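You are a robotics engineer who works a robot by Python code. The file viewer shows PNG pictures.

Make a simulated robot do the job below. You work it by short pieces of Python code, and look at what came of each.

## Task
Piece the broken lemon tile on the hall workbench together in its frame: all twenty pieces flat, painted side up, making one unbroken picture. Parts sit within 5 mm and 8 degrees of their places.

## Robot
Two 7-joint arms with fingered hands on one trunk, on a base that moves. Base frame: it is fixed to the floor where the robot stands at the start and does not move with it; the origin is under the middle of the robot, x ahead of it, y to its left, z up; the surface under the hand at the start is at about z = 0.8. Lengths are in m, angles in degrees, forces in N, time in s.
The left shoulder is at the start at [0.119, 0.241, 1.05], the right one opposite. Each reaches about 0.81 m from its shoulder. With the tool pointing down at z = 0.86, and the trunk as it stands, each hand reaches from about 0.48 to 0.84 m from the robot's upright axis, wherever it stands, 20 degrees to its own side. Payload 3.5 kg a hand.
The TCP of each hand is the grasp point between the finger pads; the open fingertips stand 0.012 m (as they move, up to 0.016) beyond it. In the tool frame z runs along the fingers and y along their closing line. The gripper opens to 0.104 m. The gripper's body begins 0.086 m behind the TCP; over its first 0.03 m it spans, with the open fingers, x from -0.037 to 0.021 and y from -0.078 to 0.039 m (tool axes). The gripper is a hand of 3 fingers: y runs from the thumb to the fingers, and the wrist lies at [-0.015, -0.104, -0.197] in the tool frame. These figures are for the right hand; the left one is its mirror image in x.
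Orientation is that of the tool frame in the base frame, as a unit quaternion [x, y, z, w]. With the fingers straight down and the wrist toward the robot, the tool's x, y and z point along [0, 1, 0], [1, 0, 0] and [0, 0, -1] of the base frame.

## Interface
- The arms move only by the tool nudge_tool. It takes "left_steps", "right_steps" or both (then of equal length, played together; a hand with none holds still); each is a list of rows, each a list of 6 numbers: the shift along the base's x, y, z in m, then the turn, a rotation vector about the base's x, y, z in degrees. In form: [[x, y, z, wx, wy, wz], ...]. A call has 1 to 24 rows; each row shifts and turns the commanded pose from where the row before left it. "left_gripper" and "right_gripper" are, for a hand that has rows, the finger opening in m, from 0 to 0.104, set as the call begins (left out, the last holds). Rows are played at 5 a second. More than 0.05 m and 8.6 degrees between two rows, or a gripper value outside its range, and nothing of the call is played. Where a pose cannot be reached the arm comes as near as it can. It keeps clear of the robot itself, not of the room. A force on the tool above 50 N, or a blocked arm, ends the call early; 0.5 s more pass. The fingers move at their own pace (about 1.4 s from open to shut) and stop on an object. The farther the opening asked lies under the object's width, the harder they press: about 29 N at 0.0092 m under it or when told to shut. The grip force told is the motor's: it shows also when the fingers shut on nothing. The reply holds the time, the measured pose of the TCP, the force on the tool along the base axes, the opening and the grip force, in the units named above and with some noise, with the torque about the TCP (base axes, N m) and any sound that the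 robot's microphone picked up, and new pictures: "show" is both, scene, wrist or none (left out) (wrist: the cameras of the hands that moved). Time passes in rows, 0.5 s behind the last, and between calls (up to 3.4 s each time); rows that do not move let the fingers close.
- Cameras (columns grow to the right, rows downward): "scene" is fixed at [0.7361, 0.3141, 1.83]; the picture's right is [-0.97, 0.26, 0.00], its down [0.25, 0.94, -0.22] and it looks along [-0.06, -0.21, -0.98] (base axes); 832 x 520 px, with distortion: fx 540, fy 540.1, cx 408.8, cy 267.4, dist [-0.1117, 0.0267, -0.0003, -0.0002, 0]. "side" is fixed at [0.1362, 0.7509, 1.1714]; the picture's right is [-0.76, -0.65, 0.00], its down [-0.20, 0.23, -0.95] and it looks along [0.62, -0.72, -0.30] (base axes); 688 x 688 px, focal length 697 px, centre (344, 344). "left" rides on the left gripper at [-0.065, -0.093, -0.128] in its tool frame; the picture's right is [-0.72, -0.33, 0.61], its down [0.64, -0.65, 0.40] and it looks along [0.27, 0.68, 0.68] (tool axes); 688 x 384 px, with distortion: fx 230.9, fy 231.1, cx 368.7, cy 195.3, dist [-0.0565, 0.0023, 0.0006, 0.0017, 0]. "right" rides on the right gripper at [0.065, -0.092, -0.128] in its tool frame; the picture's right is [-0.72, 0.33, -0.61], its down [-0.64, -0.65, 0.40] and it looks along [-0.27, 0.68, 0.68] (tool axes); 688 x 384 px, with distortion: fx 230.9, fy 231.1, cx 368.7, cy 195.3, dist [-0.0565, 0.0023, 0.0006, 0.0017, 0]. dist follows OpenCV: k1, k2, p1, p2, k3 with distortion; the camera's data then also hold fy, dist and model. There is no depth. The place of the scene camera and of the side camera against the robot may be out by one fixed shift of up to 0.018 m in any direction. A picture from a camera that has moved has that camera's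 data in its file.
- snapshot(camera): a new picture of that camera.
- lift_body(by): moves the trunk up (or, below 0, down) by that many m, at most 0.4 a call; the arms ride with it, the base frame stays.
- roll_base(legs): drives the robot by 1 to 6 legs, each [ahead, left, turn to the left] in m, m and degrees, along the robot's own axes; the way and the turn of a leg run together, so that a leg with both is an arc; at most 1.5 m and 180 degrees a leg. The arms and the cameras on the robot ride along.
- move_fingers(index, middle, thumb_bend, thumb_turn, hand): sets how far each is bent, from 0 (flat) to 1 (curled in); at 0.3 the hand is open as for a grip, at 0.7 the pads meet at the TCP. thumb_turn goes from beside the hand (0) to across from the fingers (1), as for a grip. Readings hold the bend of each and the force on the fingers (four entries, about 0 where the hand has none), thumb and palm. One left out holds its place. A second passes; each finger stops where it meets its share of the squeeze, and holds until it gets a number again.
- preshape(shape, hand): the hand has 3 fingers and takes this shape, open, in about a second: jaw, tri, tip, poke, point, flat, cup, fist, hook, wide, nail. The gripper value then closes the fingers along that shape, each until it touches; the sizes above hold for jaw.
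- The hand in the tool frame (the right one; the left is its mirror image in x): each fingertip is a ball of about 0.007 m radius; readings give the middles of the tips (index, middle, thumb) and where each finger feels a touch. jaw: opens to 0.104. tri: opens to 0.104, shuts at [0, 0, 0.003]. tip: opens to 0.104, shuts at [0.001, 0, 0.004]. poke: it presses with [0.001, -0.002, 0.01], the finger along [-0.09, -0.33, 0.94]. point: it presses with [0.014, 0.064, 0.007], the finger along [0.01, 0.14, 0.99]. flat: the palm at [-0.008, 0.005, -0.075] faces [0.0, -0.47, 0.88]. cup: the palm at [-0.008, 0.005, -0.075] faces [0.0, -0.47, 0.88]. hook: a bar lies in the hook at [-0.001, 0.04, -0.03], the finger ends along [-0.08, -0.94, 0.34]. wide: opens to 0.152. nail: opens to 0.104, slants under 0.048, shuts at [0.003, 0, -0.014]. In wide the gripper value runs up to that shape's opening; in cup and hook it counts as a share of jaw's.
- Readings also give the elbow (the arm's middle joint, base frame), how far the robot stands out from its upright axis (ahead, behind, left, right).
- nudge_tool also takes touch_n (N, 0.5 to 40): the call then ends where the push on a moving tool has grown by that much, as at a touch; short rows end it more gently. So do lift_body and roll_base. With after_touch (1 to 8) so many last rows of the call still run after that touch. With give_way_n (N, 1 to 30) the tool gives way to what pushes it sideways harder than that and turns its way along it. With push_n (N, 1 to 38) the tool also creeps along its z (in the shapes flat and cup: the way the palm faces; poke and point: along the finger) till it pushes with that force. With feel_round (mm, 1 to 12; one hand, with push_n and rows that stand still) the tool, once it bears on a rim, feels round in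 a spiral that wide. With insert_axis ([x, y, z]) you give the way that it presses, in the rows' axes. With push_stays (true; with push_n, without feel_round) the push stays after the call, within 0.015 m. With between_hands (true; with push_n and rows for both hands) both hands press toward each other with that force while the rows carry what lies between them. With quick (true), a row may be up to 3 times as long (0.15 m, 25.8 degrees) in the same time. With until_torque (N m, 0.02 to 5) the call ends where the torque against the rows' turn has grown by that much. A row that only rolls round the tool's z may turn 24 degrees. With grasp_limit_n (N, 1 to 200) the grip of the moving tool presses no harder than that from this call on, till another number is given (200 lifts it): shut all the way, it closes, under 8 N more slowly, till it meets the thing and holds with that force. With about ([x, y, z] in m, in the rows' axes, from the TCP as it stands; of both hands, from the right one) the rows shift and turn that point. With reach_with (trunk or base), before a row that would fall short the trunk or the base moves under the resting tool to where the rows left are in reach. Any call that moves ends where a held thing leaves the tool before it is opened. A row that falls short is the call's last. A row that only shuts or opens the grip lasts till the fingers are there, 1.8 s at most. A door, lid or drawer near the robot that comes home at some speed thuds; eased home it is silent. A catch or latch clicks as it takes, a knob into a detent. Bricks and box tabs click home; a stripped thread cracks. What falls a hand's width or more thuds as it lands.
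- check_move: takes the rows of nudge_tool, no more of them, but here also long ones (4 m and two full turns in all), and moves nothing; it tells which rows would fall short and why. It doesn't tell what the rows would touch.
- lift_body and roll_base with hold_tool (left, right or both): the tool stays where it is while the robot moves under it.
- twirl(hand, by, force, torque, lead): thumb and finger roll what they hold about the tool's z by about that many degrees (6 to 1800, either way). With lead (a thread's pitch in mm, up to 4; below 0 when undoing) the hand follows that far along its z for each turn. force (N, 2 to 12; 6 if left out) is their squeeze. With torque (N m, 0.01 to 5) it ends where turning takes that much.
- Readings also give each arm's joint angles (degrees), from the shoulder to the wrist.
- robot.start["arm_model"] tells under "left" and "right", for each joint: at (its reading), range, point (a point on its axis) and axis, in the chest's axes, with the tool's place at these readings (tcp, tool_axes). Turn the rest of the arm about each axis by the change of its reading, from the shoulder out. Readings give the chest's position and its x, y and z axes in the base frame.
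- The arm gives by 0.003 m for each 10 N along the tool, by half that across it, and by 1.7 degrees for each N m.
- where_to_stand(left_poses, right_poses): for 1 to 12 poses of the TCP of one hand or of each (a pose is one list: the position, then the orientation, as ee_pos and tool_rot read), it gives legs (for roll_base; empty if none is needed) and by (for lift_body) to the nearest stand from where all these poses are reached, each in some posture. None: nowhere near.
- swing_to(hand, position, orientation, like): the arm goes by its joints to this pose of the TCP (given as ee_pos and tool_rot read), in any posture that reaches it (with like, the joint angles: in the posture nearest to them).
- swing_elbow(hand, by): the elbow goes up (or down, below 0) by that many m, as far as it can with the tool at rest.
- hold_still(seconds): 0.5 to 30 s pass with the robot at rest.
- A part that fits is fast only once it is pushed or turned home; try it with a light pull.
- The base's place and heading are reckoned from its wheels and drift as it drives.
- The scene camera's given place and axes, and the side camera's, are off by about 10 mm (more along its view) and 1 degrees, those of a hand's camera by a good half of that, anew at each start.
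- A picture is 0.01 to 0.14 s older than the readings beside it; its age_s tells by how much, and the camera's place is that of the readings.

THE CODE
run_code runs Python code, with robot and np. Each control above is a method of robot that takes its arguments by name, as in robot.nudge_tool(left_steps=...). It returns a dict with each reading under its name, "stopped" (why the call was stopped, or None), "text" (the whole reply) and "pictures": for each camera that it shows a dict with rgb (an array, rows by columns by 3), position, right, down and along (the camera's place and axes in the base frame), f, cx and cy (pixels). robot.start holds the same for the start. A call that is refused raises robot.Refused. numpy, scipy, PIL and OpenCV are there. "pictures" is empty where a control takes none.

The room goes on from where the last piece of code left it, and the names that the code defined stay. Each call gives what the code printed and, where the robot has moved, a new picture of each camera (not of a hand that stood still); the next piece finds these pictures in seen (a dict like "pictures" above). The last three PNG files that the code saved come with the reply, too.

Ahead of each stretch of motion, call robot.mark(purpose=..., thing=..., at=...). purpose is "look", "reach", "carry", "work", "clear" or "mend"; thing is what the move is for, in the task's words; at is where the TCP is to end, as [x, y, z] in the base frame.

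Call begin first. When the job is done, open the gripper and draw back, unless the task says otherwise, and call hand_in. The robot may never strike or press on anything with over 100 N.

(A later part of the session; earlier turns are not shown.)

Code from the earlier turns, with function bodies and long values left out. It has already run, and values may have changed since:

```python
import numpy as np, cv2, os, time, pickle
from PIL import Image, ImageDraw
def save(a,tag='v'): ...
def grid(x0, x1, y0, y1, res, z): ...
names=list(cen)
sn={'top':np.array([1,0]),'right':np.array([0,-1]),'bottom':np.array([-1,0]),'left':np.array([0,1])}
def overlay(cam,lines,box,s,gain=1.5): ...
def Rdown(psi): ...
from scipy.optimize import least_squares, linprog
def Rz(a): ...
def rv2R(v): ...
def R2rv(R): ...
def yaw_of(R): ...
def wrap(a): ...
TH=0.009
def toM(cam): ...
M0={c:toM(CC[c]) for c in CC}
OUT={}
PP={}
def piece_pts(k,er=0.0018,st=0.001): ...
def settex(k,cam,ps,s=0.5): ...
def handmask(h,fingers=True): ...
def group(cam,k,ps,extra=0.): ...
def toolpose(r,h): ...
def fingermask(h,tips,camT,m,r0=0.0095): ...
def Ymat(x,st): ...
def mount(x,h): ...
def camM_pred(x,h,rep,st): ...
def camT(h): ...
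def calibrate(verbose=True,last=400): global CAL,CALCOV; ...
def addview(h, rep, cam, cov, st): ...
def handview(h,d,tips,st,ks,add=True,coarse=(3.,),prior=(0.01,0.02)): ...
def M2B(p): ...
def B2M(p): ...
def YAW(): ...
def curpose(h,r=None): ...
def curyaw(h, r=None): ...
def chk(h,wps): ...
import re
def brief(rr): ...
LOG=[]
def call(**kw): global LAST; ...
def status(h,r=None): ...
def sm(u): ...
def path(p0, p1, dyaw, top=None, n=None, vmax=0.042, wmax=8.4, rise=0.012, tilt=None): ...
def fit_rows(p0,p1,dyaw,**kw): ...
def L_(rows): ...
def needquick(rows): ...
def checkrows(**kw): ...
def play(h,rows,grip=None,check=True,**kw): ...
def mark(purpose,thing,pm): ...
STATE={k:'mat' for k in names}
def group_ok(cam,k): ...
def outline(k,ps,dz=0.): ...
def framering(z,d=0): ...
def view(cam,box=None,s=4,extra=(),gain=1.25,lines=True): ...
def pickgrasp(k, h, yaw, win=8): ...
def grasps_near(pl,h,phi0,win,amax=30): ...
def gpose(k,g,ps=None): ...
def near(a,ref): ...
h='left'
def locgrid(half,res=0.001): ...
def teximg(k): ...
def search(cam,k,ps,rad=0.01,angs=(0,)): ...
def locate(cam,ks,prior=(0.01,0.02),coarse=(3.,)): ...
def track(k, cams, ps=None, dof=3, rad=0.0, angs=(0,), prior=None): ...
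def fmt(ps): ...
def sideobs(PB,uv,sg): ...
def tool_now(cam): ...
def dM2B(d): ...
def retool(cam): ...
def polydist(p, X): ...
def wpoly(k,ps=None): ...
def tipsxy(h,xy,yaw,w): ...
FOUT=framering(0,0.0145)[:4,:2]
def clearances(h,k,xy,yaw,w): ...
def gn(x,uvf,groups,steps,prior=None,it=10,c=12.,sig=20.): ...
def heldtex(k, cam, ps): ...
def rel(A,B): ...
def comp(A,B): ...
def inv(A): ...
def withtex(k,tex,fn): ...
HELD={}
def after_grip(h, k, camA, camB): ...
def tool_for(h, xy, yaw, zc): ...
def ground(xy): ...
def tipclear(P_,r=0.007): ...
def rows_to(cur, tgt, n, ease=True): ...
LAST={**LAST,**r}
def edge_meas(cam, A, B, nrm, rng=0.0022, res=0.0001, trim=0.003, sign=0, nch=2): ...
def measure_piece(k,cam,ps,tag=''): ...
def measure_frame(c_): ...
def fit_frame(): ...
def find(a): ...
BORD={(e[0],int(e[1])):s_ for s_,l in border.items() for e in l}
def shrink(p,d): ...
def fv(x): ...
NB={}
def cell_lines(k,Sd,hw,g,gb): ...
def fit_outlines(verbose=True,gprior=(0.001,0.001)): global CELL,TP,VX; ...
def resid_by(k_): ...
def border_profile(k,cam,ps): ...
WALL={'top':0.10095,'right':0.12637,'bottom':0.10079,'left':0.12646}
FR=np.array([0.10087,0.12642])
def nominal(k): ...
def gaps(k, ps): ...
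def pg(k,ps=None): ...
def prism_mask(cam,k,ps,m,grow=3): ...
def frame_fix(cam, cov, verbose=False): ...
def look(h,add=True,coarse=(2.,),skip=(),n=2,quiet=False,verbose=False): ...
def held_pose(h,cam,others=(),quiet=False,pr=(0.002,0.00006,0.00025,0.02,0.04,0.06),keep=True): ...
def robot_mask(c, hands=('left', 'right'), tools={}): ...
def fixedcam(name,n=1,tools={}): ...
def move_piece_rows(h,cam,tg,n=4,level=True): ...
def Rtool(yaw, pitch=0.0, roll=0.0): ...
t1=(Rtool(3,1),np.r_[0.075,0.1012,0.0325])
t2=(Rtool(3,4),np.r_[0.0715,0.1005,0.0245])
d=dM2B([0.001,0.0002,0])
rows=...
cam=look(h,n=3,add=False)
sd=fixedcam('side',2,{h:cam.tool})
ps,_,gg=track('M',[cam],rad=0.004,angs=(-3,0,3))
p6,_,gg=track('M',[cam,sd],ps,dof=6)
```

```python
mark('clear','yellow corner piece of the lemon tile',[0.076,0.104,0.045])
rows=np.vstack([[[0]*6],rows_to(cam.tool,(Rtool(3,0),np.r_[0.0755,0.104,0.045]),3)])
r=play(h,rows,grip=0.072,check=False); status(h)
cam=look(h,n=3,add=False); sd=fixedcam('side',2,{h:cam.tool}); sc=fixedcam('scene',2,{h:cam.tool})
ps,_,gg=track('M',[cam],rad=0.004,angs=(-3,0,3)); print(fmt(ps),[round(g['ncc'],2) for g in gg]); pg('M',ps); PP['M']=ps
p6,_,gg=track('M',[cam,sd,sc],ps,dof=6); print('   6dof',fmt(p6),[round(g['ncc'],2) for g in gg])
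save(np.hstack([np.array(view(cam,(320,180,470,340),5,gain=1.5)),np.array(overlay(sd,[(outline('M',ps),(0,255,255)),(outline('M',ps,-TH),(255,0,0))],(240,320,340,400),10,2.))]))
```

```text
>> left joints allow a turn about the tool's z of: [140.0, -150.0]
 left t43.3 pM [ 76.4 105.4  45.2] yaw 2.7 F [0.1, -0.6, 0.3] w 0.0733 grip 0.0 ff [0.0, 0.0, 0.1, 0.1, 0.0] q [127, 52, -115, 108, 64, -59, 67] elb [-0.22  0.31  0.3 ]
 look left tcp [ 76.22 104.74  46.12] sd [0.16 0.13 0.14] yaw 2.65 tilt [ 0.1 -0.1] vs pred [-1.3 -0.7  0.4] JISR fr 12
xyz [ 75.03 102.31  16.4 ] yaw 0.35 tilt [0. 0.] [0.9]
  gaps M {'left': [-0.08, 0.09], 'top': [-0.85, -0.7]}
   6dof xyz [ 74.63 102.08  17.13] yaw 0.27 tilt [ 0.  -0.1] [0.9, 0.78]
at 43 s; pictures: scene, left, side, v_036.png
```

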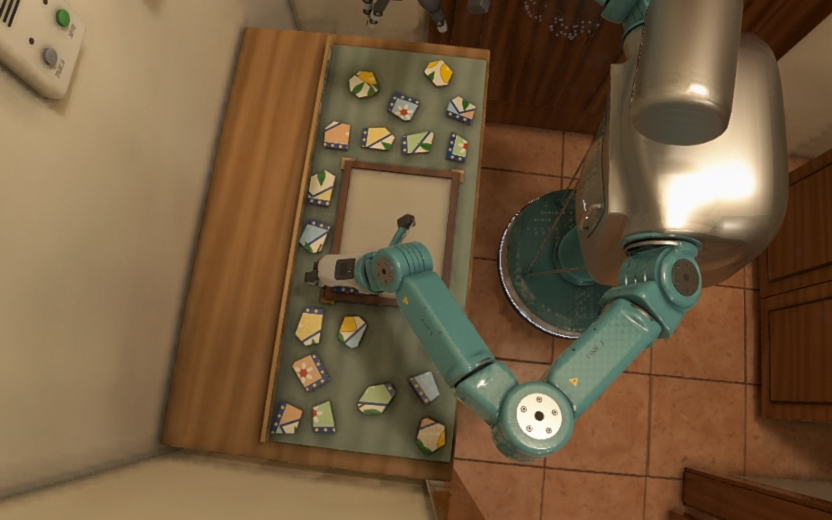

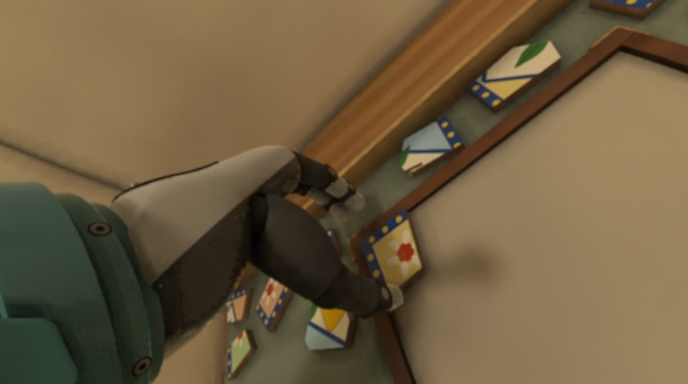

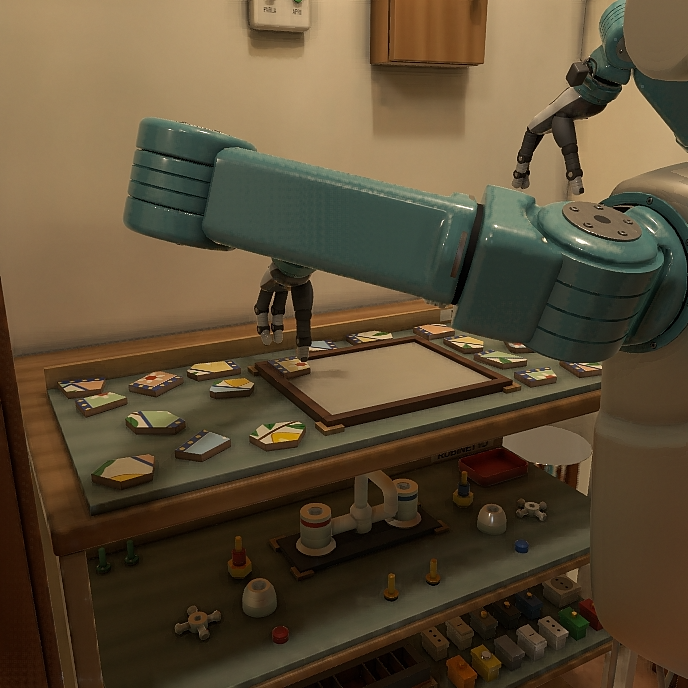

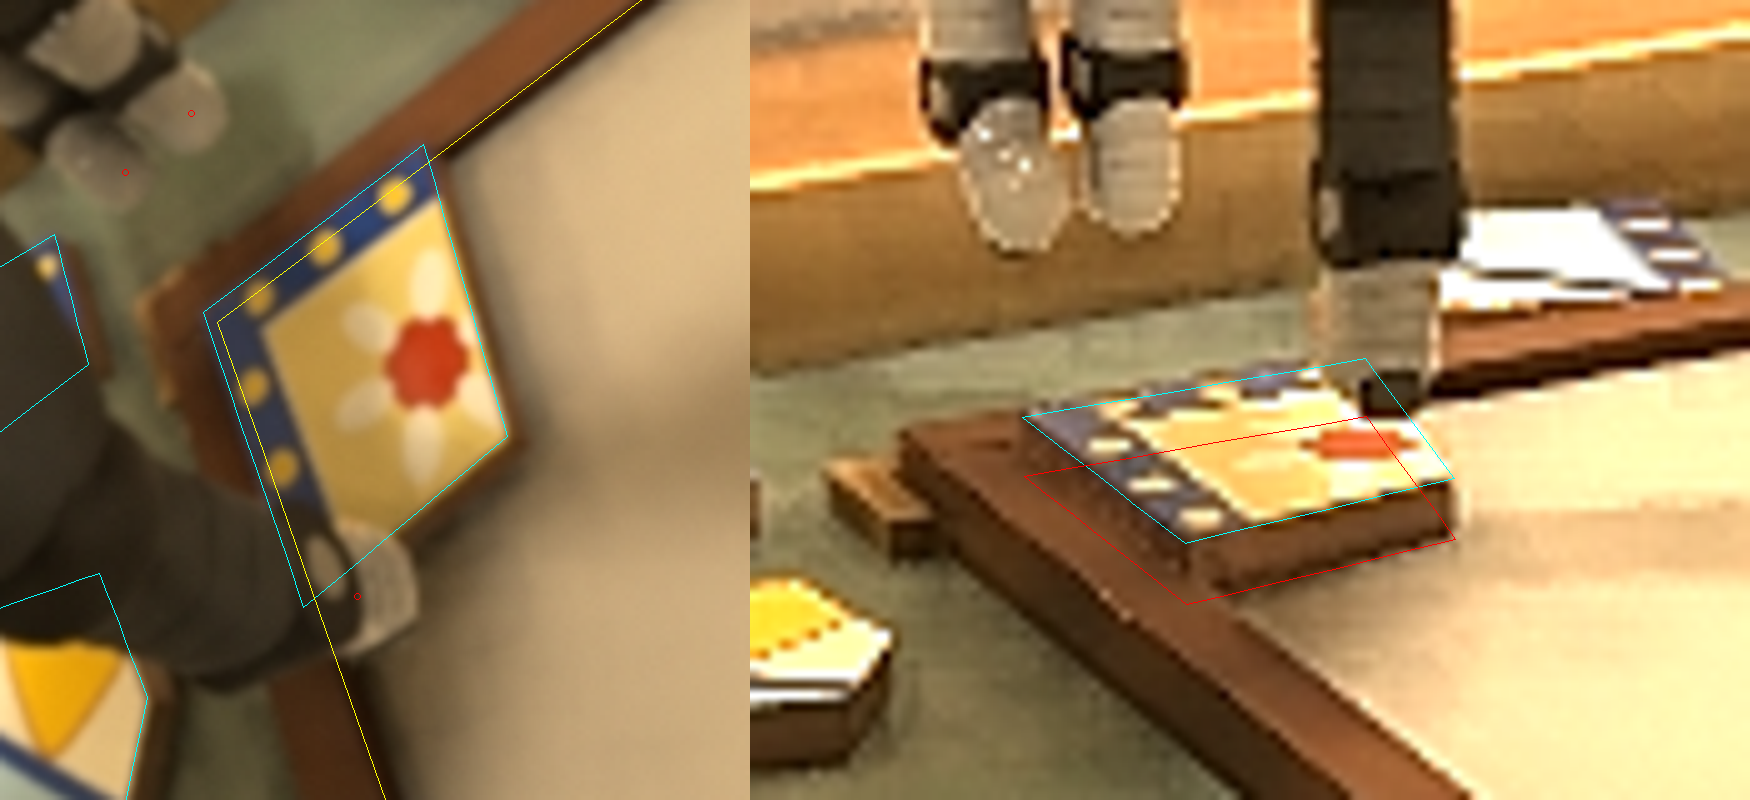

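```python
TH=0.0096; ZMAT=-0.0006; ZTOP=0.0171; ZF=0.0075; ZR=0.0125; ZP=0.009
def nominal(k): return (Rz(TP[k][2]),np.r_[TP[k][:2],ZTOP])
PP['M']=(Rz(yaw_of(p6[0])),np.r_[p6[1][:2],ZTOP]); ps,_,_=track('M',[cam]); PP['M']=ps; STATE['M']='set'; print(fmt(ps)); pg('M')
G=grid(0.10,0.22,-0.42,0.42,0.0005,0.025)
a=M0['scene'].sample(G); im=Image.fromarray(np.clip(a*1.3,0,255).astype(np.uint8)); d_=ImageDraw.Draw(im)
for x in (0.17,0.18,0.19,0.20): d_.line([(700,(0.22-x)/0.0005),(760,(0.22-x)/0.0005)],fill=(0,255,255)); d_.text((765,(0.22-x)/0.0005-6),str(x),fill=(0,255,255))
save(im)
L=[([[x,0.41,z],[x,-0.4,z]],col) for x,z,col in [(0.182,ZMAT,(255,0,0)),(0.182,0.025,(0,255,255)),(0.192,0.025,(0,255,0))]]
save(overlay(M0['side'],L,(30,330,260,410),7,2.))
```

```text
xyz [ 74.58 102.01  17.1 ] yaw 0.36 tilt [0. 0.]
  gaps M {'left': [0.23, 0.38], 'top': [-0.4, -0.26]}
at 43 s; pictures: v_037.png, v_038.png
```

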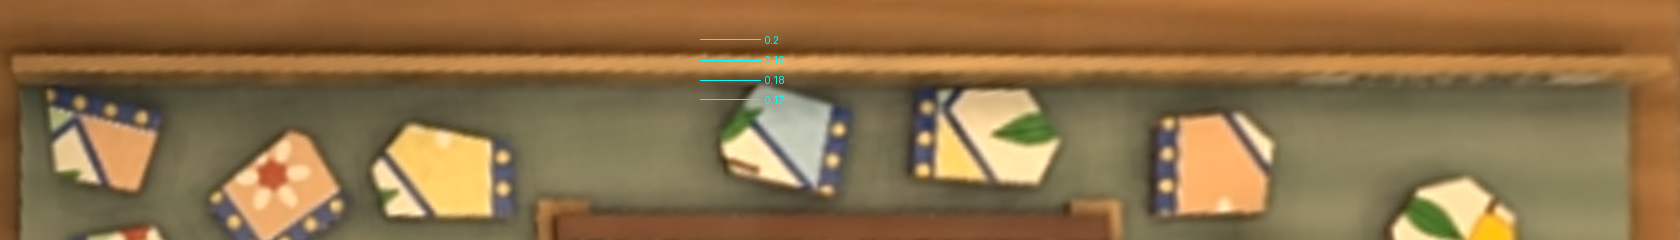

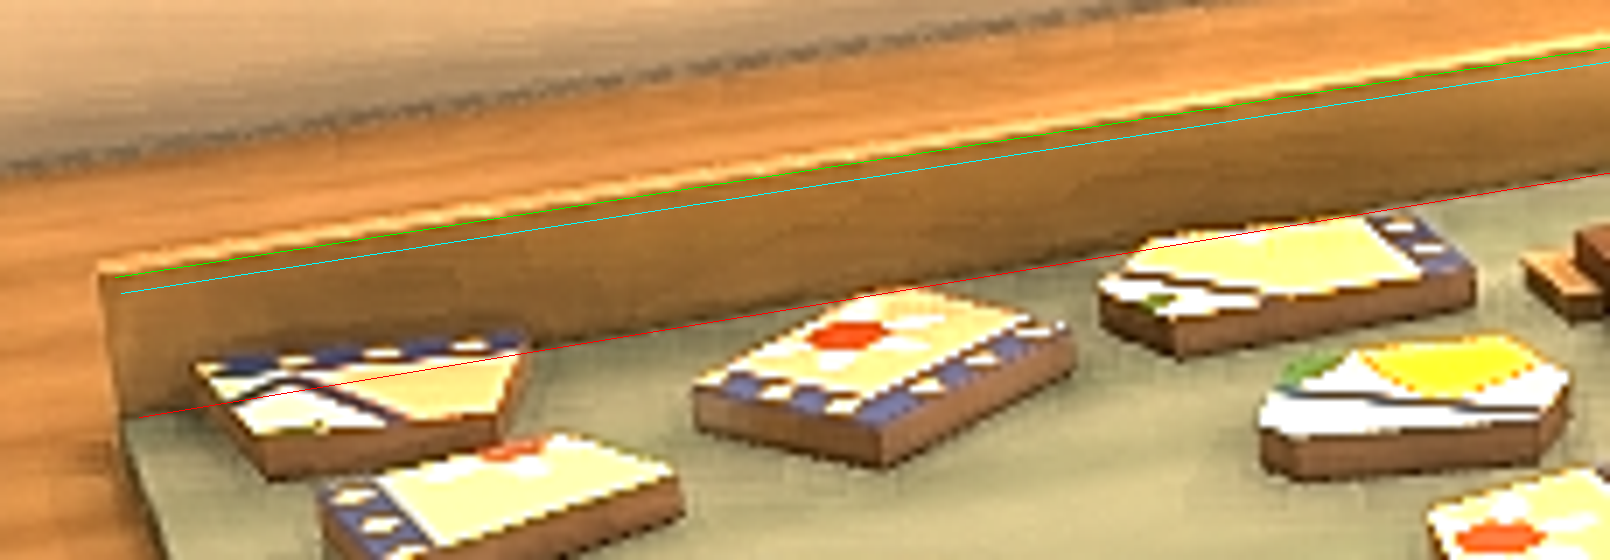

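```python
WALL['top']=0.10125
lib15=r'''
NAME={'A':'inner piece with two leaves','B':'inner piece with both lemons','C':'blue corner piece','D':'near edge piece with the diamond tip','E':'orange edge piece','F':'yellow left edge piece','G':'green far edge piece','H':'green corner piece','I':'far edge piece with the diamond tip','J':'blue left edge piece','K':'yellow far edge piece','L':'inner piece with lemon and blue','M':'yellow corner piece','N':'inner piece with the branch','O':'orange corner piece','P':'blue near edge piece','Q':'green right edge piece','R':'orange right edge piece','S':'green edge piece with half a flower','T':'inner piece with orange tip'}
def TN(k): return NAME[k]+' of the lemon tile'
ZGRIP={'left':0.0111,'right':0.0111}; RAILX=0.1825
CUR={}; JOB={}
def fmt(ps): return 'xyz %s yaw %.2f tilt %s'%((ps[1]*1e3).round(2),np.degrees(yaw_of(ps[0])),np.degrees(ps[0][:2,2]).round(1))
def heading(R): return np.degrees(np.arctan2(R[1,1],R[0,1]))
def travel(h,cur,tgt,yaw1,top,rise=0.012,**kw):
    # rows from tool pose cur to tgt (map); yaw1 is the unwrapped end heading
    y0=near(heading(cur[0]),curyaw(h)); dy=near(heading(tgt[0]),yaw1)-y0
    rows=fit_rows(M2B(cur[1]),M2B(tgt[1]),dy,top=M2B([0,0,max(top,cur[1][2],tgt[1][2])])[2],rise=rise,**kw)
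    t0=R2rv(Rdown(np.radians(y0)).T@cur[0]); t1=R2rv(Rdown(np.radians(y0+dy)).T@tgt[0]); Y=np.r_[0,np.cumsum(rows[:,5])]
    u=np.clip((np.arange(len(Y))-1)/max(len(Y)-2.,1),0,1); u[-1]=1; Ry=Rz(YAW())
    Rs=[Rdown(np.radians(y0+y))@rv2R(t0+(t1-t0)*a) for y,a in zip(Y,u)]
    for i in range(len(rows)): rows[i,3:]=np.degrees(Ry@R2rv(Rs[i+1]@Rs[i].T))
    return rows
def see(h,**kw):
    CUR[h]=look(h,**kw); return CUR[h]
def plan_pick(k,h,yaw,win=8,margin=0.008,g=None):
    g=g or pickgrasp(k,h,yaw,win); xy,yw=gpose(k,g); yw=near(yw,yaw); w=g['w']+margin
    own,oth=clearances(h,k,xy,yw,w)
    print('pick',k,h,'xy',(xy*1e3).round(1),'yaw %.1f w %.1f sc %.0f'%(yw,g['w']*1e3,g['sc']),'ang',g['ang'],'e %.0f mg %.0f dy %.1f'%(g['e']*1e3,g['mg']*1e3,g['dy']*1e3),'clear own',(own*1e3).round(1),'others',(oth*1e3).round(1),'rail',((RAILX-tipsxy(h,xy,yw,w)[:,0])*1e3).round(0))
    JOB[h]=dict(k=k,g=g,xy=xy,yaw=yw,w=w); return JOB[h]
def approach(h,top=0.045,z=0.026,cur=None,**kw):
    J=JOB[h]; cur=cur or CUR[h].tool
    rows=travel(h,cur,(Rdown(np.radians(J['yaw'])),np.r_[J['xy'],z]),J['yaw'],top,**kw)
    mark('reach',TN(J['k']),np.r_[J['xy'],ZGRIP[h]])
    r=play(h,rows,grip=J['w']); cam=see(h); 
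    ps,_,gg=track(J['k'],[cam]); print('  piece off by',((ps[1]-PP[J['k']][1])*1e3).round(2),[round(g['ncc'],2) for g in gg],'hand off by',((cam.tool[1][:2]-J['xy'])*1e3).round(1))
    harvest(cam); return cam
def harvest(cam):
    for g in cam.gs:
        k=g['name']
        if STATE[k]=='mat' and g['sc']>0.7 and g['ncc']>0.85:
            ps,_,gg=track(k,[cam]); measure_piece(k,cam,ps)
def descend(h):
    J=JOB[h]; cur=CUR[h].tool; k=J['k']
    rows=np.vstack([rows_to(cur,(Rdown(np.radians(J['yaw'])),np.r_[J['xy'],0.021]),1),[[0,0,-0.004,0,0,0],[0,0,-0.003,0,0,0],[0,0,-0.0015,0,0,0]]+[[0,0,-0.001,0,0,0]]*5+[[0,0,-0.0003,0,0,0]]])
    r=play(h,rows,touch_n=2.5,after_touch=1,check=False); cam=see(h)
    print('  down: off',((cam.tool[1][:2]-J['xy'])*1e3).round(1),'ff',r[h+'_finger forces'][:5],'touch',r.get(h+'_touch')); return cam
def grip(h,force=6):
    J=JOB[h]; k=J['k']; camA=CUR[h]
    r=play(h,[[0]*6],grip=0.0,grasp_limit_n=force,check=False)
    print('  grip w %.1f'%(r[h+'_gripper_width']*1e3),'ff',r[h+'_finger forces'][:5],'touch',r.get(h+'_touch'))
    STATE[k]='loose'; camB=see(h,add=False); after_grip(h,k,camA,camB); J['wg']=r[h+'_gripper_width']
    return camB
def digit_bottoms(h,w):
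    sg=1 if h=='right' else -1
    return np.array([[sg*0.007,w/2+0.0068,0.005],[-sg*0.009,w/2+0.0068,0.005],[sg*0.0015,-w/2-0.0085,0.005]])  # ball middles, radius 7 mm
def support_clear(C,k,r=0.007):
    # height of a ball's middle over where it would rest
    need=ZF+r; m=(np.abs(C[:2])-FR).max(); d=max(-m,m-0.0145,0)
    if d<r: need=max(need,ZR+np.sqrt(r*r-d*d))
    for j in names:
        if j!=k and STATE[j]=='set':
            d=max(polydist(wpoly(j),C[:2])[0],0)
            if d<r: need=max(need,ZTOP+np.sqrt(r*r-d*d))
    return C[2]-need
def fit_pose(k,want,base=None,skip=()):
    # flat pose whose gaps to walls and placed neighbours come nearest to the wanted ones
    base=base or nominal(k)
    def ps_(x): return Rz(x[2]/0.025)@base[0],base[1]+[x[0],x[1],0]
    def f(x):
        G=gaps(k,ps_(x)); return np.concatenate([(v-(want.get(a,want['*']) if isinstance(want,dict) else want))*min(1,np.sqrt(elen(k,a)/0.03)) for a,v in G.items() if a not in skip]+[x*0.03])*1e3
    return ps_(least_squares(f,np.zeros(3),x_scale=1e-3).x)
def elen(k,a):
    for i in range(len(OUT[k])):
        if NB.get((k,i))==a or BORD.get((k,i))==a: return np.linalg.norm(OUT[k][i]-OUT[k][(i+1)%len(OUT[k])])
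def release_pose(h,tg,clear=0.0005,pitch=None):
    # tool pose that holds the piece over tg as low as the digits allow; the free side dips
    J=JOB[h]; k=J['k']; T=HELD[h]['T']; flat=comp(tg,inv(T)); ax=flat[0][:,0]*[1,1,0]; ax/=np.linalg.norm(ax)
    def pose_(p):
        R=rv2R(-ax*np.radians(p))@tg[0]; tool=comp((R,tg[1]),inv(T))
        cl=np.min([[support_clear(tool[1]+tool[0]@b,k) for b in digit_bottoms(h,w)] for w in (J['wg'],J['wg']+0.008)],0)
        low=outline(k,(R,tg[1]),-TH)[:,2].min()-ZF; dz=max(clear-cl.min(),0.0003-low)
        return (tool[0],tool[1]+[0,0,dz]),(R,tg[1]+[0,0,dz]),cl+dz
    if pitch is None:
        tool,ps,cl=pose_(0); cf,ct=cl[:2].min(),cl[2]; bz=(tool[1]+digit_bottoms(h,J['wg'])@tool[0].T)[:,2]-0.007; pitch=0; span=J['wg']+0.015
        if ct>0.003: pitch=np.degrees(max(0,min(bz[2]-0.0122,ct-0.001))/span)
        elif cf>0.003: pitch=-np.degrees(max(0,min(bz[:2].min()-0.0122,cf-0.001))/span)
    tool,ps,cl=pose_(pitch); J['pitch']=pitch; J['cl']=cl
    return tool,ps
def carry(h,want=0.0007,top=0.040,hover=0.006,pitch=None,yaw1=None,**kw):
    J=JOB[h]; k=J['k']; J['want']=want; J['tg']=fit_pose(k,want); pg(k,J['tg']); J['fixpitch']=pitch
    tool,ps=release_pose(h,J['tg'],pitch=pitch); cur=CUR[h].tool
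    if yaw1 is None: yaw1=J['yaw']+np.degrees(wrap(yaw_of(J['tg'][0])-yaw_of(PP[k][0])))
    print('  release at',fmt(ps),'pitch %.1f'%J['pitch'],'digit clearance',(J['cl']*1e3).round(1),'end yaw %.0f'%yaw1)
    hz=max(tool[1][2]+hover,tool[1][2]+ZTOP+0.003-outline(k,ps,-TH)[:,2].min() if any(not a in sn for a in gaps(k,J['tg'])) else ZR+0.0145)
    rows=travel(h,cur,(tool[0],np.r_[tool[1][:2],hz]),yaw1,max(top,hz+0.003),rise=0.016,**kw)
    mark('carry',TN(k),tool[1]); r=play(h,rows)
    if r['stopped']: status(h); return
    print('  w %.1f'%(r[h+'_gripper_width']*1e3),'ff',r[h+'_finger forces'][:5],'touch',r.get(h+'_touch'))
    cam=see(h,n=3); held_pose(h,cam); pg(k,flatten(PP[k])); return cam
def flatten(ps): return Rz(yaw_of(ps[0])),np.r_[(ps[1]-ps[0][:,2]*TH/2)[:2],ZTOP]
def lower(h,bias=(0,0),n=3):
    J=JOB[h]; k=J['k']; J['tg']=fit_pose(k,J['want']); tool,ps=release_pose(h,J['tg'],pitch=J['fixpitch'])
    tool=(tool[0],tool[1]+np.r_[(J['tg'][1]-flatten(ps)[1])[:2]+bias,0]); cur=CUR[h].tool
    dz=tool[1][2]-cur[1][2]
    if dz<-0.003: rows=np.vstack([rows_to(cur,(tool[0],np.r_[tool[1][:2],cur[1][2]+dz*0.3]),1),[[0,0,dz*0.7*f,0,0,0] for f in (0.45,0.35,0.2)]])
    else: rows=rows_to(cur,tool,1)
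    r=play(h,rows,touch_n=3,check=False); print('  lower',(rows.sum(0)[:3]*1e3).round(1),rows.sum(0)[3:].round(1),'F',r[h+'_ft_force'],'ff',r[h+'_finger forces'][:5])
    cam=see(h,n=3,add=False); held_pose(h,cam); pg(k,flatten(PP[k])); print('  tool err',((cam.tool[1]-tool[1])*1e3).round(2)); return cam
def settle(h,k,cam,others=(),rad=0.003):
    ps,_,gg=track(k,[cam],rad=rad,angs=(-3,0,3)); p6,_,g6=track(k,[cam]+list(others),ps,dof=6,prior=[0.002,0.002,0.0003,0.1,0.1,0.1]); PP[k]=ps
    print('  lies',k,fmt(ps),'ncc',[round(g['ncc'],2) for g in gg],'| free',fmt(p6),[round(g['ncc'],2) for g in g6]); pg(k); return p6
def release(h,extra=0.009):
    J=JOB[h]; k=J['k']; before=flatten(PP[k])
    r=play(h,[[0]*6],grip=J['wg']+extra,check=False); J['tex']=HELD.pop(h)['tex']; STATE[k]='loose'; PP[k]=before
    cam=see(h,n=3,add=False); settle(h,k,cam); print('  drift',((PP[k][1]-before[1])*1e3).round(2),'ff',r[h+'_finger forces'][:5]); return cam
def pic(h,k=None,s=5,side=True):
    cam=CUR[h]; k=k or JOB[h]['k']; c=cam.proj(PP[k][1]); x0=int(np.clip(c[0]-90,0,688-180)); y0=int(np.clip(c[1]-85,0,384-170))
    a=np.array(view(cam,(x0,y0,x0+180,y0+170),s,gain=1.45))
    if side:
        sd=fixedcam('side',1,{h:cam.tool}); c=sd.proj(PP[k][1]); x0=int(np.clip(c[0]-50,0,588)); y0=int(c[1]-50)
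        a=np.hstack([a,np.array(overlay(sd,[(outline(k,PP[k]),(0,255,255))],(x0,y0,x0+100,y0+85),2*s,1.8))])
    save(a)
'''
open('lib15.py','w').write(lib15); exec(lib15)
CUR[h]=cam
plan_pick('K',h,-8,margin=0.007)
approach(h); pic(h)
```

```text
pick K left xy [136.  195.1] yaw -9.0 w 41.5 sc 9 ang (-2, -2, -8) e -1 mg 12 dy 0.6 clear own [3.2 2.6 3.5] others [ 9.7  7.  17.6] rail [17. 14. 78.]
  >> left joints allow a turn about the tool's z of: [60.0, -120.0]
 look left tcp [136.95 193.09  28.34] sd [0.07 0.07 0.07] yaw -9.01 tilt [ 0.6 -0.2] vs pred [-0.8 -1.6  1.3] MLKOJR fr 8
  piece off by [-0.32 -0.13  0.  ] [0.84] hand off by [ 0.9 -2. ]
at 45 s; pictures: scene, left, side, v_039.png
```

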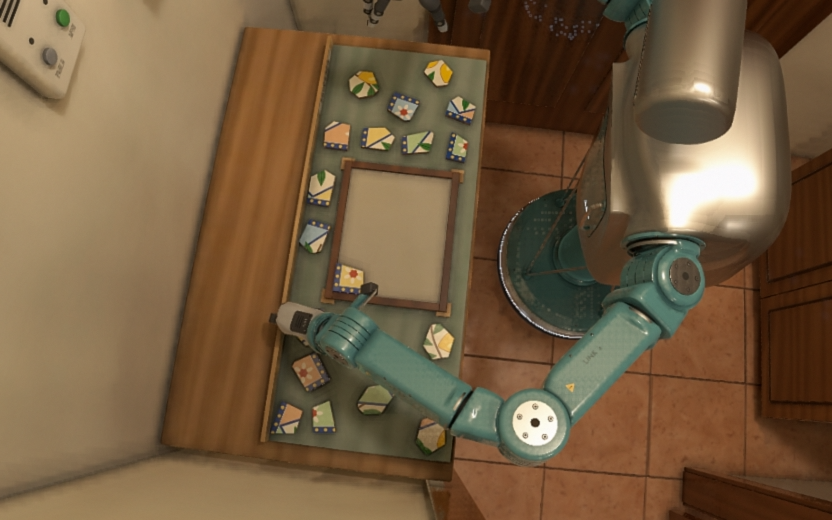

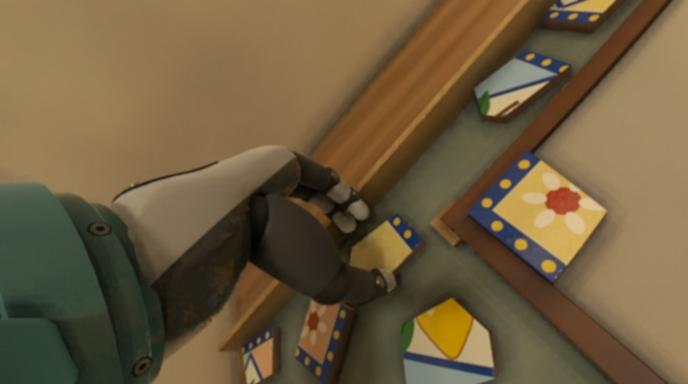

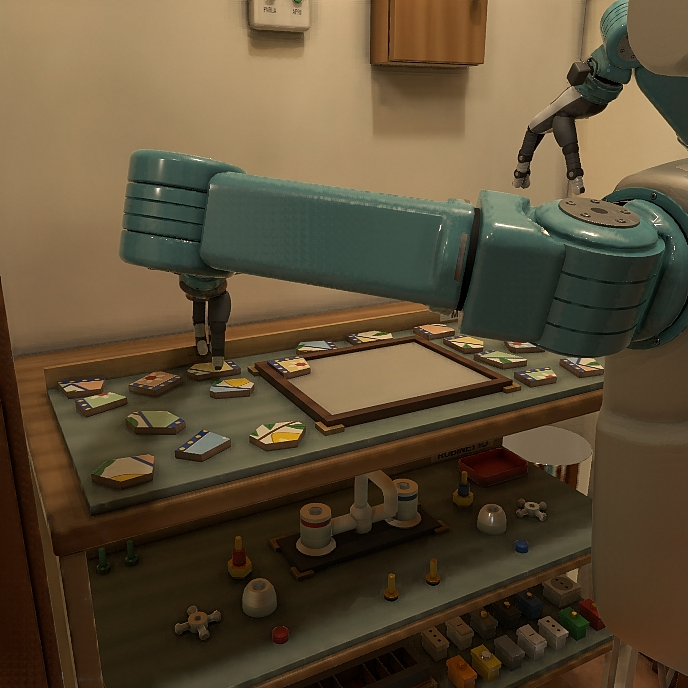

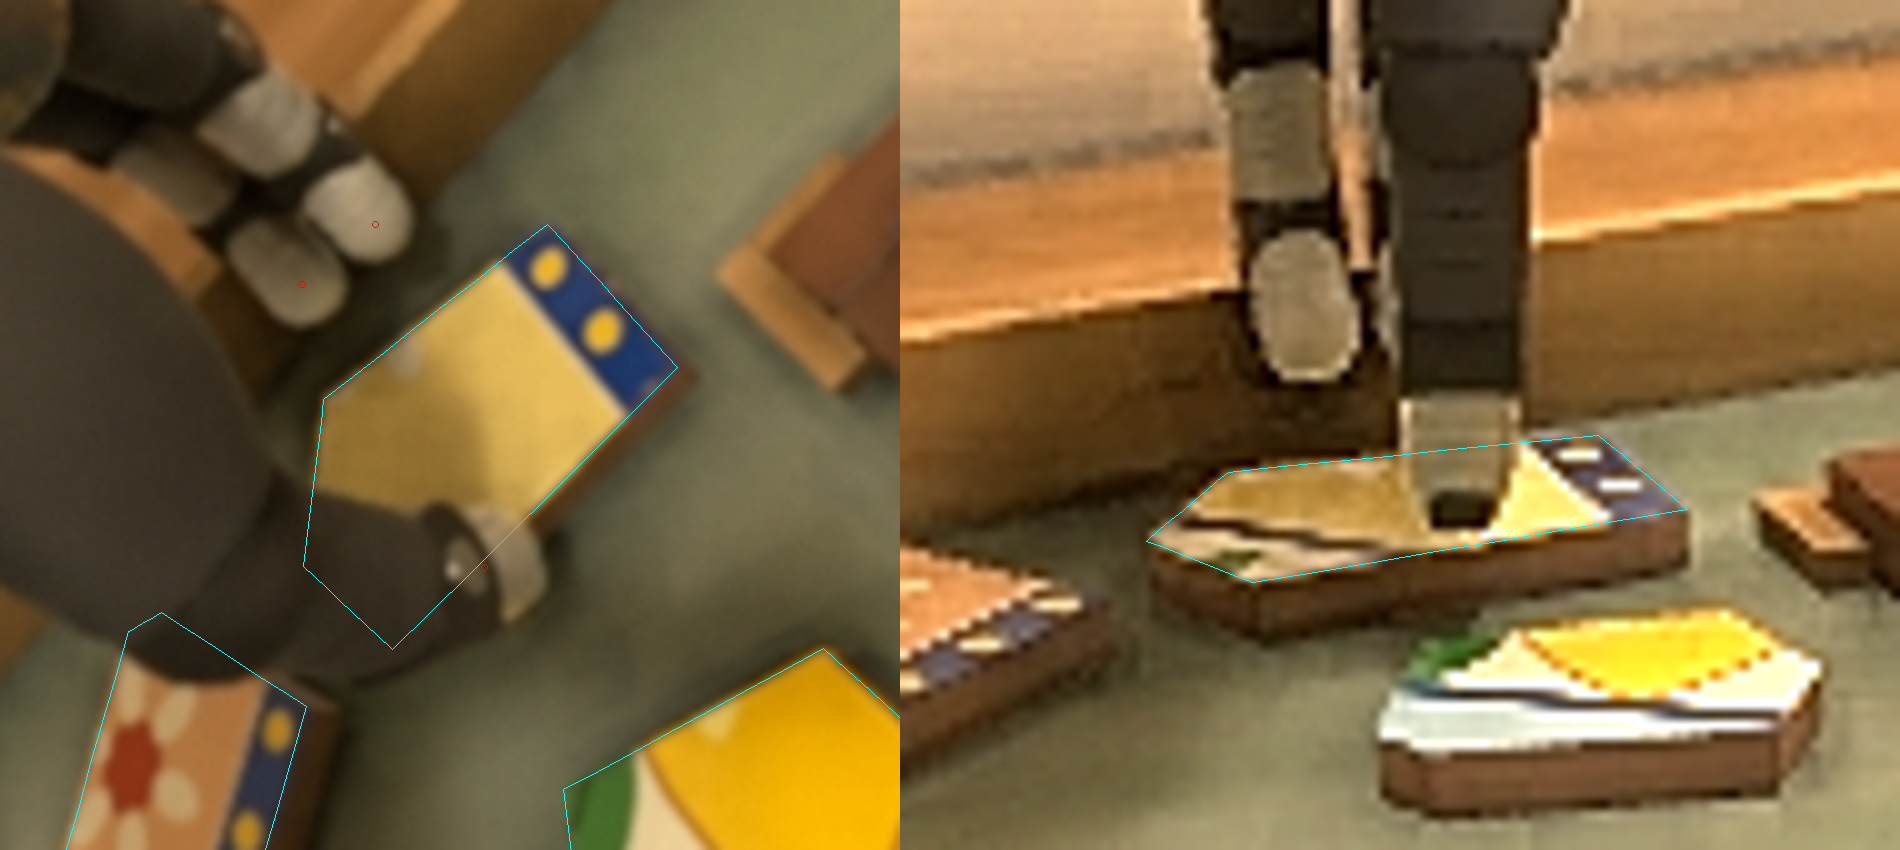

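```python
status(h); print(LAST['left_fingertips'],LAST.get('left_touch'), [l for l in LOG[-1][1].split('\n') if 'touch' in l or 'chest p' in l])
sc=fixedcam('scene',2); sd=fixedcam('side',2); cam=CUR[h]
for nm_,cs in (('scene',[sc]),('hand',[cam]),('side',[sd])):
    ps,_,gg=track('M',cs); print(nm_,fmt(ps),[round(g['ncc'],2) for g in gg])
p6,_,gg=track('M',[sc,cam,sd],dof=6); print(fmt(p6)); pg('M',p6)
```

```text
left t44.9 pM [136.3 193.8  26.9] yaw -8.9 F [-2.4, 0.2, 5.7] w 0.0476 grip 0.0 ff [0.0, 6.1, 0.1, 0.0, 0.0] q [120, 54, -113, 83, 84, -43, 25] elb [-0.23  0.33  0.27]
[[-0.006, 0.0302, 0.0041], [0.0108, 0.0296, 0.0024], [-0.0004, -0.032, 0.0026]] [None, [0.0121, 0.045, 0.0001], None] ['left_touch: [-, [0.0121, 0.045, 0.0001], -]', 'chest position: [0.2097, 0.0534, 1.0564]']
scene xyz [ 75.05 102.02  17.1 ] yaw 0.58 tilt [0. 0.] [0.98]
hand xyz [ 74.87 102.    17.1 ] yaw 0.37 tilt [0. 0.] [0.87]
side xyz [ 74.92 102.15  17.1 ] yaw 0.41 tilt [0. 0.] [0.81]
xyz [ 74.96 102.02  17.06] yaw 0.48 tilt [-0.2 -0.2]
  gaps M {'left': [0.28, 0.31], 'top': [-0.43, -0.4]}
at 45 s; pictures: none, as the robot has not moved
```

```python
PP['M']=(Rz(yaw_of(p6[0])),np.r_[p6[1][:2],ZTOP]); WALL['top']=0.1016
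lib16=r'''
def clearances(h,k,xy,yaw,w):
    T=tipsxy(h,xy,yaw,w); own=polydist(wpoly(k),T)-0.007; f=np.array([np.cos(np.radians(yaw)),np.sin(np.radians(yaw))])
    def oth(T): return np.min([polydist(wpoly(j),T) for j in names if j!=k and STATE[j]=='mat']+[polydist(FOUT,T)]+[polydist(c,T)+0.001 for c in CLEATS],0)-0.007
    return own,np.minimum(oth(T),oth(T+f*np.array([0.0065,0.0065,-0.003])[:,None]))
CLEATS=[np.array([[a*0.098,b*0.124],[a*0.124,b*0.124],[a*0.124,b*0.150],[a*0.098,b*0.150]]) for a in (1,-1) for b in (1,-1)]
def railclear(h,xy,yaw,w):
    sg=1 if h=='right' else -1; R=Rdown(np.radians(yaw))[:2,:2]
    Pt=np.array([(sg*0.013,w/2+0.031),(-sg*0.023,w/2+0.031),(sg*0.015,w/2),(-sg*0.021,w/2),(0.010,-w/2-0.021),(-0.010,-w/2-0.021)])
    return RAILX-(xy+Pt@R.T)[:,0].max()
def plan_pick(k,h,yaw,win=8,margin=0.008,g=None):
    g=g or pickgrasp(k,h,yaw,win); xy,yw=gpose(k,g); yw=near(yw,yaw); w=g['w']+margin
    own,oth=clearances(h,k,xy,yw,w)
    print('pick',k,h,'xy',(xy*1e3).round(1),'yaw %.1f w %.1f sc %.0f'%(yw,g['w']*1e3,g['sc']),'ang',g['ang'],'e %.0f mg %.0f dy %.1f'%(g['e']*1e3,g['mg']*1e3,g['dy']*1e3),'clear own',(own*1e3).round(1),'others',(oth*1e3).round(1),'rail %.0f'%(railclear(h,xy,yw,w)*1e3))
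    JOB[h]=dict(k=k,g=g,xy=xy,yaw=yw,w=w); return JOB[h]
'''
open('lib16.py','w').write(lib16); exec(lib16)
for k_,h_,y_ in [('K','left',-87),('I','left',-88),('J','left',80),('R','left',88),('E','right',86),('E','left',-96),('S','left',14),('S','left',104),('H','right',174),('G','right',104),('G','right',6),('F','left',-86),('F','left',-6),('C','right',-112),('C','left',-18),('D','right',-12),('P','left',-148),('Q','left',-30),('O','left',-58),('O','left',38)]: plan_pick(k_,h_,y_)
```

```text
pick K left xy [132.6 196.7] yaw -88.0 w 68.6 sc 19 ang (-1, -1, -17) e -3 mg 6 dy 0.4 clear own [3.6 3.2 3.8] others [-1.6 15.3 -1.7] rail 24
pick I left xy [148.4 -77.3] yaw -86.0 w 69.9 sc 25 ang (-31, 31, 8) e -7 mg 6 dy 0.1 clear own [2.9 2.8 4. ] others [15.7 30.7 14.7] rail 6
pick J left xy [152.   23.2] yaw 78.0 w 59.2 sc 19 ang (-25, 25, -1) e 2 mg 6 dy 0.4 clear own [3.2 2.9 4. ] others [43.5 26.9 15. ] rail 4
pick R left xy [155.7 368.3] yaw 96.0 w 53.5 sc 30 ang (2, 2, 25) e -1 mg 6 dy -0.5 clear own [3.1 3.6 3.6] others [51.3 34.8 28.2] rail 11
pick E right xy [ 139.2 -194.1] yaw 87.0 w 56.4 sc 5 ang (1, 1, 5) e 1 mg 12 dy 0.3 clear own [3.6 3.2 4. ] others [ 5.6 22.6 44. ] rail 17
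pick E left xy [ 137.2 -193.9] yaw -96.0 w 56.2 sc 5 ang (-2, -2, -4) e -3 mg 6 dy 0.5 clear own [3.7 3.1 4. ] others [34.1 49.4 11.7] rail 28
pick S left xy [ 88.7 360.7] yaw 11.0 w 35.4 sc 8 ang (-2, -2, -8) e -1 mg 13 dy 0.5 clear own [3.6 3.2 4. ] others [-1.9  4.6 29.5] rail 40
pick S left xy [ 89.  360.1] yaw 99.0 w 51.6 sc 21 ang (-2, -2, -20) e -1 mg 11 dy 0.6 clear own [3.7 3.1 3.7] others [39.5 55.4 11.4] rail 76
pick H right xy [-105.9 -195. ] yaw 174.0 w 36.2 sc 2 ang (1, 1, 1) e 1 mg 11 dy 0.4 clear own [3.6 3.2 4. ] others [43.2 26.4 14.1] rail 244
pick G right xy [ -25.2 -196.1] yaw 101.0 w 40.9 sc 9 ang (0, 0, -9) e 1 mg 15 dy 0.1 clear own [3.5 3.3 4. ] others [12.   8.7 14.4] rail 189
pick G right xy [ -22.8 -191.3] yaw 6.0 w 57.8 sc 17 ang (1, 1, 14) e 5 mg 7 dy 0.4 clear own [3.6 3.2 3.9] others [ 0.7 -6.2 14.4] rail 139
pick F left xy [  57.8 -196.7] yaw -81.0 w 45.8 sc 11 ang (-1, -1, 10) e -1 mg 10 dy 0.4 clear own [3.6 3.2 3.9] others [22.5 34.4 11.7] rail 93
pick F left xy [  57.3 -195.2] yaw 0.0 w 62.8 sc 22 ang (0, 0, 18) e 1 mg 6 dy -0.1 clear own [3.3 3.5 3.8] others [ 3.4  2.8 -2.7] rail 59
pick C right xy [  15.2 -274.6] yaw -106.0 w 48.7 sc 14 ang (1, 1, 13) e 1 mg 15 dy 0.4 clear own [3.6 3.2 3.9] others [45.7 37.2 17.7] rail 144
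pick C left xy [  14.6 -276.2] yaw -13.0 w 54.3 sc 7 ang (-2, -2, 7) e -1 mg 7 dy 0.5 clear own [3.6 3.2 4. ] others [12.7 18.6 38.9] rail 102
pick D right xy [-104.3 -275.4] yaw -12.0 w 54.0 sc 6 ang (1, 1, -3) e 6 mg 6 dy 0.3 clear own [3.5 3.3 4. ] others [34.5 30.6 50.6] rail 223
pick P left xy [-92.4 283.6] yaw -151.0 w 36.7 sc 12 ang (-2, -2, -12) e -1 mg 13 dy 0.6 clear own [3.7 3.1 3.9] others [38.8 22.3 18.3] rail 232
pick Q left xy [ -2.4 316.2] yaw -27.0 w 45.6 sc 4 ang (-2, -2, 2) e 2 mg 7 dy 0.5 clear own [3.7 3.1 4. ] others [48.1 40.3 50. ] rail 123
pick O left xy [121.5 280.2] yaw -57.0 w 58.3 sc 4 ang (-2, -2, -3) e -1 mg 9 dy 0.6 clear own [3.7 3.1 4. ] others [-1.8 14.4 11. ] rail 7
pick O left xy [122.9 279.7] yaw 41.0 w 46.8 sc 6 ang (-1, -1, 5) e -1 mg 18 dy 0.4 clear own [3.6 3.2 4. ] others [31.4 22.7 29.1] rail 7
at 45 s; pictures: none, as the robot has not moved
```

```python
plan_pick('O',h,38)
cur=CUR[h].tool; cur=(Rdown(np.radians(heading(cur[0]))),cur[1]-[0,0,0.002])
approach(h,top=0.047,cur=cur,rise=0.014); status(h)
if max(LAST[h+'_finger forces'])<0.6:
    descend(h)
    if CUR[h].tool[1][2]<0.0125: grip(h)
pic(h)
```

```text
pick O left xy [122.9 279.7] yaw 41.0 w 46.8 sc 6 ang (-1, -1, 5) e -1 mg 18 dy 0.4 clear own [3.6 3.2 4. ] others [31.4 22.7 29.1] rail 7
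  >> left joints allow a turn about the tool's z of: [100.0, -70.0]
 look left tcp [123.08 281.42  24.74] sd [0.16 0.13 0.33] yaw 41.50 tilt [-0.  -0.4] vs pred [-0.1 -0.6  1.5] KO fr 0
  piece off by [ 0.1  -0.14  0.  ] [0.89] hand off by [0.1 1.7]
 left t47.2 pM [121.1 281.4  25.4] yaw 41.6 F [-0.3, -0.8, -0.5] w 0.0545 grip 0.0 ff [0.0, 0.1, 0.0, 0.1, 0.0] q [125, 53, -121, 84, 65, -65, 80] elb [-0.23  0.32  0.29]
  >> left joints allow a turn about the tool's z of: [100.0, -70.0] / a touch in row 9; it went on from row 10
 look left tcp [123.37 278.95  10.38] sd [0.16 0.14 0.32] yaw 40.98 tilt [-0.1  0.2] vs pred [ 0.4 -1.7 -0.2] KO fr 0
  down: off [ 0.4 -0.7] ff [0.0, 0.0, 0.0, 0.0, 2.2] touch [None, None, [-0.0044, -0.0394, 0.0123]]
  >> left joints allow a turn about the tool's z of: [100.0, -70.0]
  grip w 44.7 ff [2.0, 1.0, 0.0, 0.1, 2.0] touch [[-0.0094, 0.0247, 0.0103], [0.0109, 0.0213, 0.0047], [-0.0005, -0.0285, 0.0056]]
 look left tcp [123.24 278.59  10.26] sd [0.22 0.16 0.57] yaw 40.96 tilt [-0.2  0.1] vs pred [ 0.4 -1.7 -0.6] K fr 0
 gripped O moved [-1.92 -1.94  0.  ] -0.05 ncc 0.98 6dof [ 0.01  0.08 -0.09] [0.5 0. ]
at 51 s; pictures: scene, left, side, v_040.png
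```

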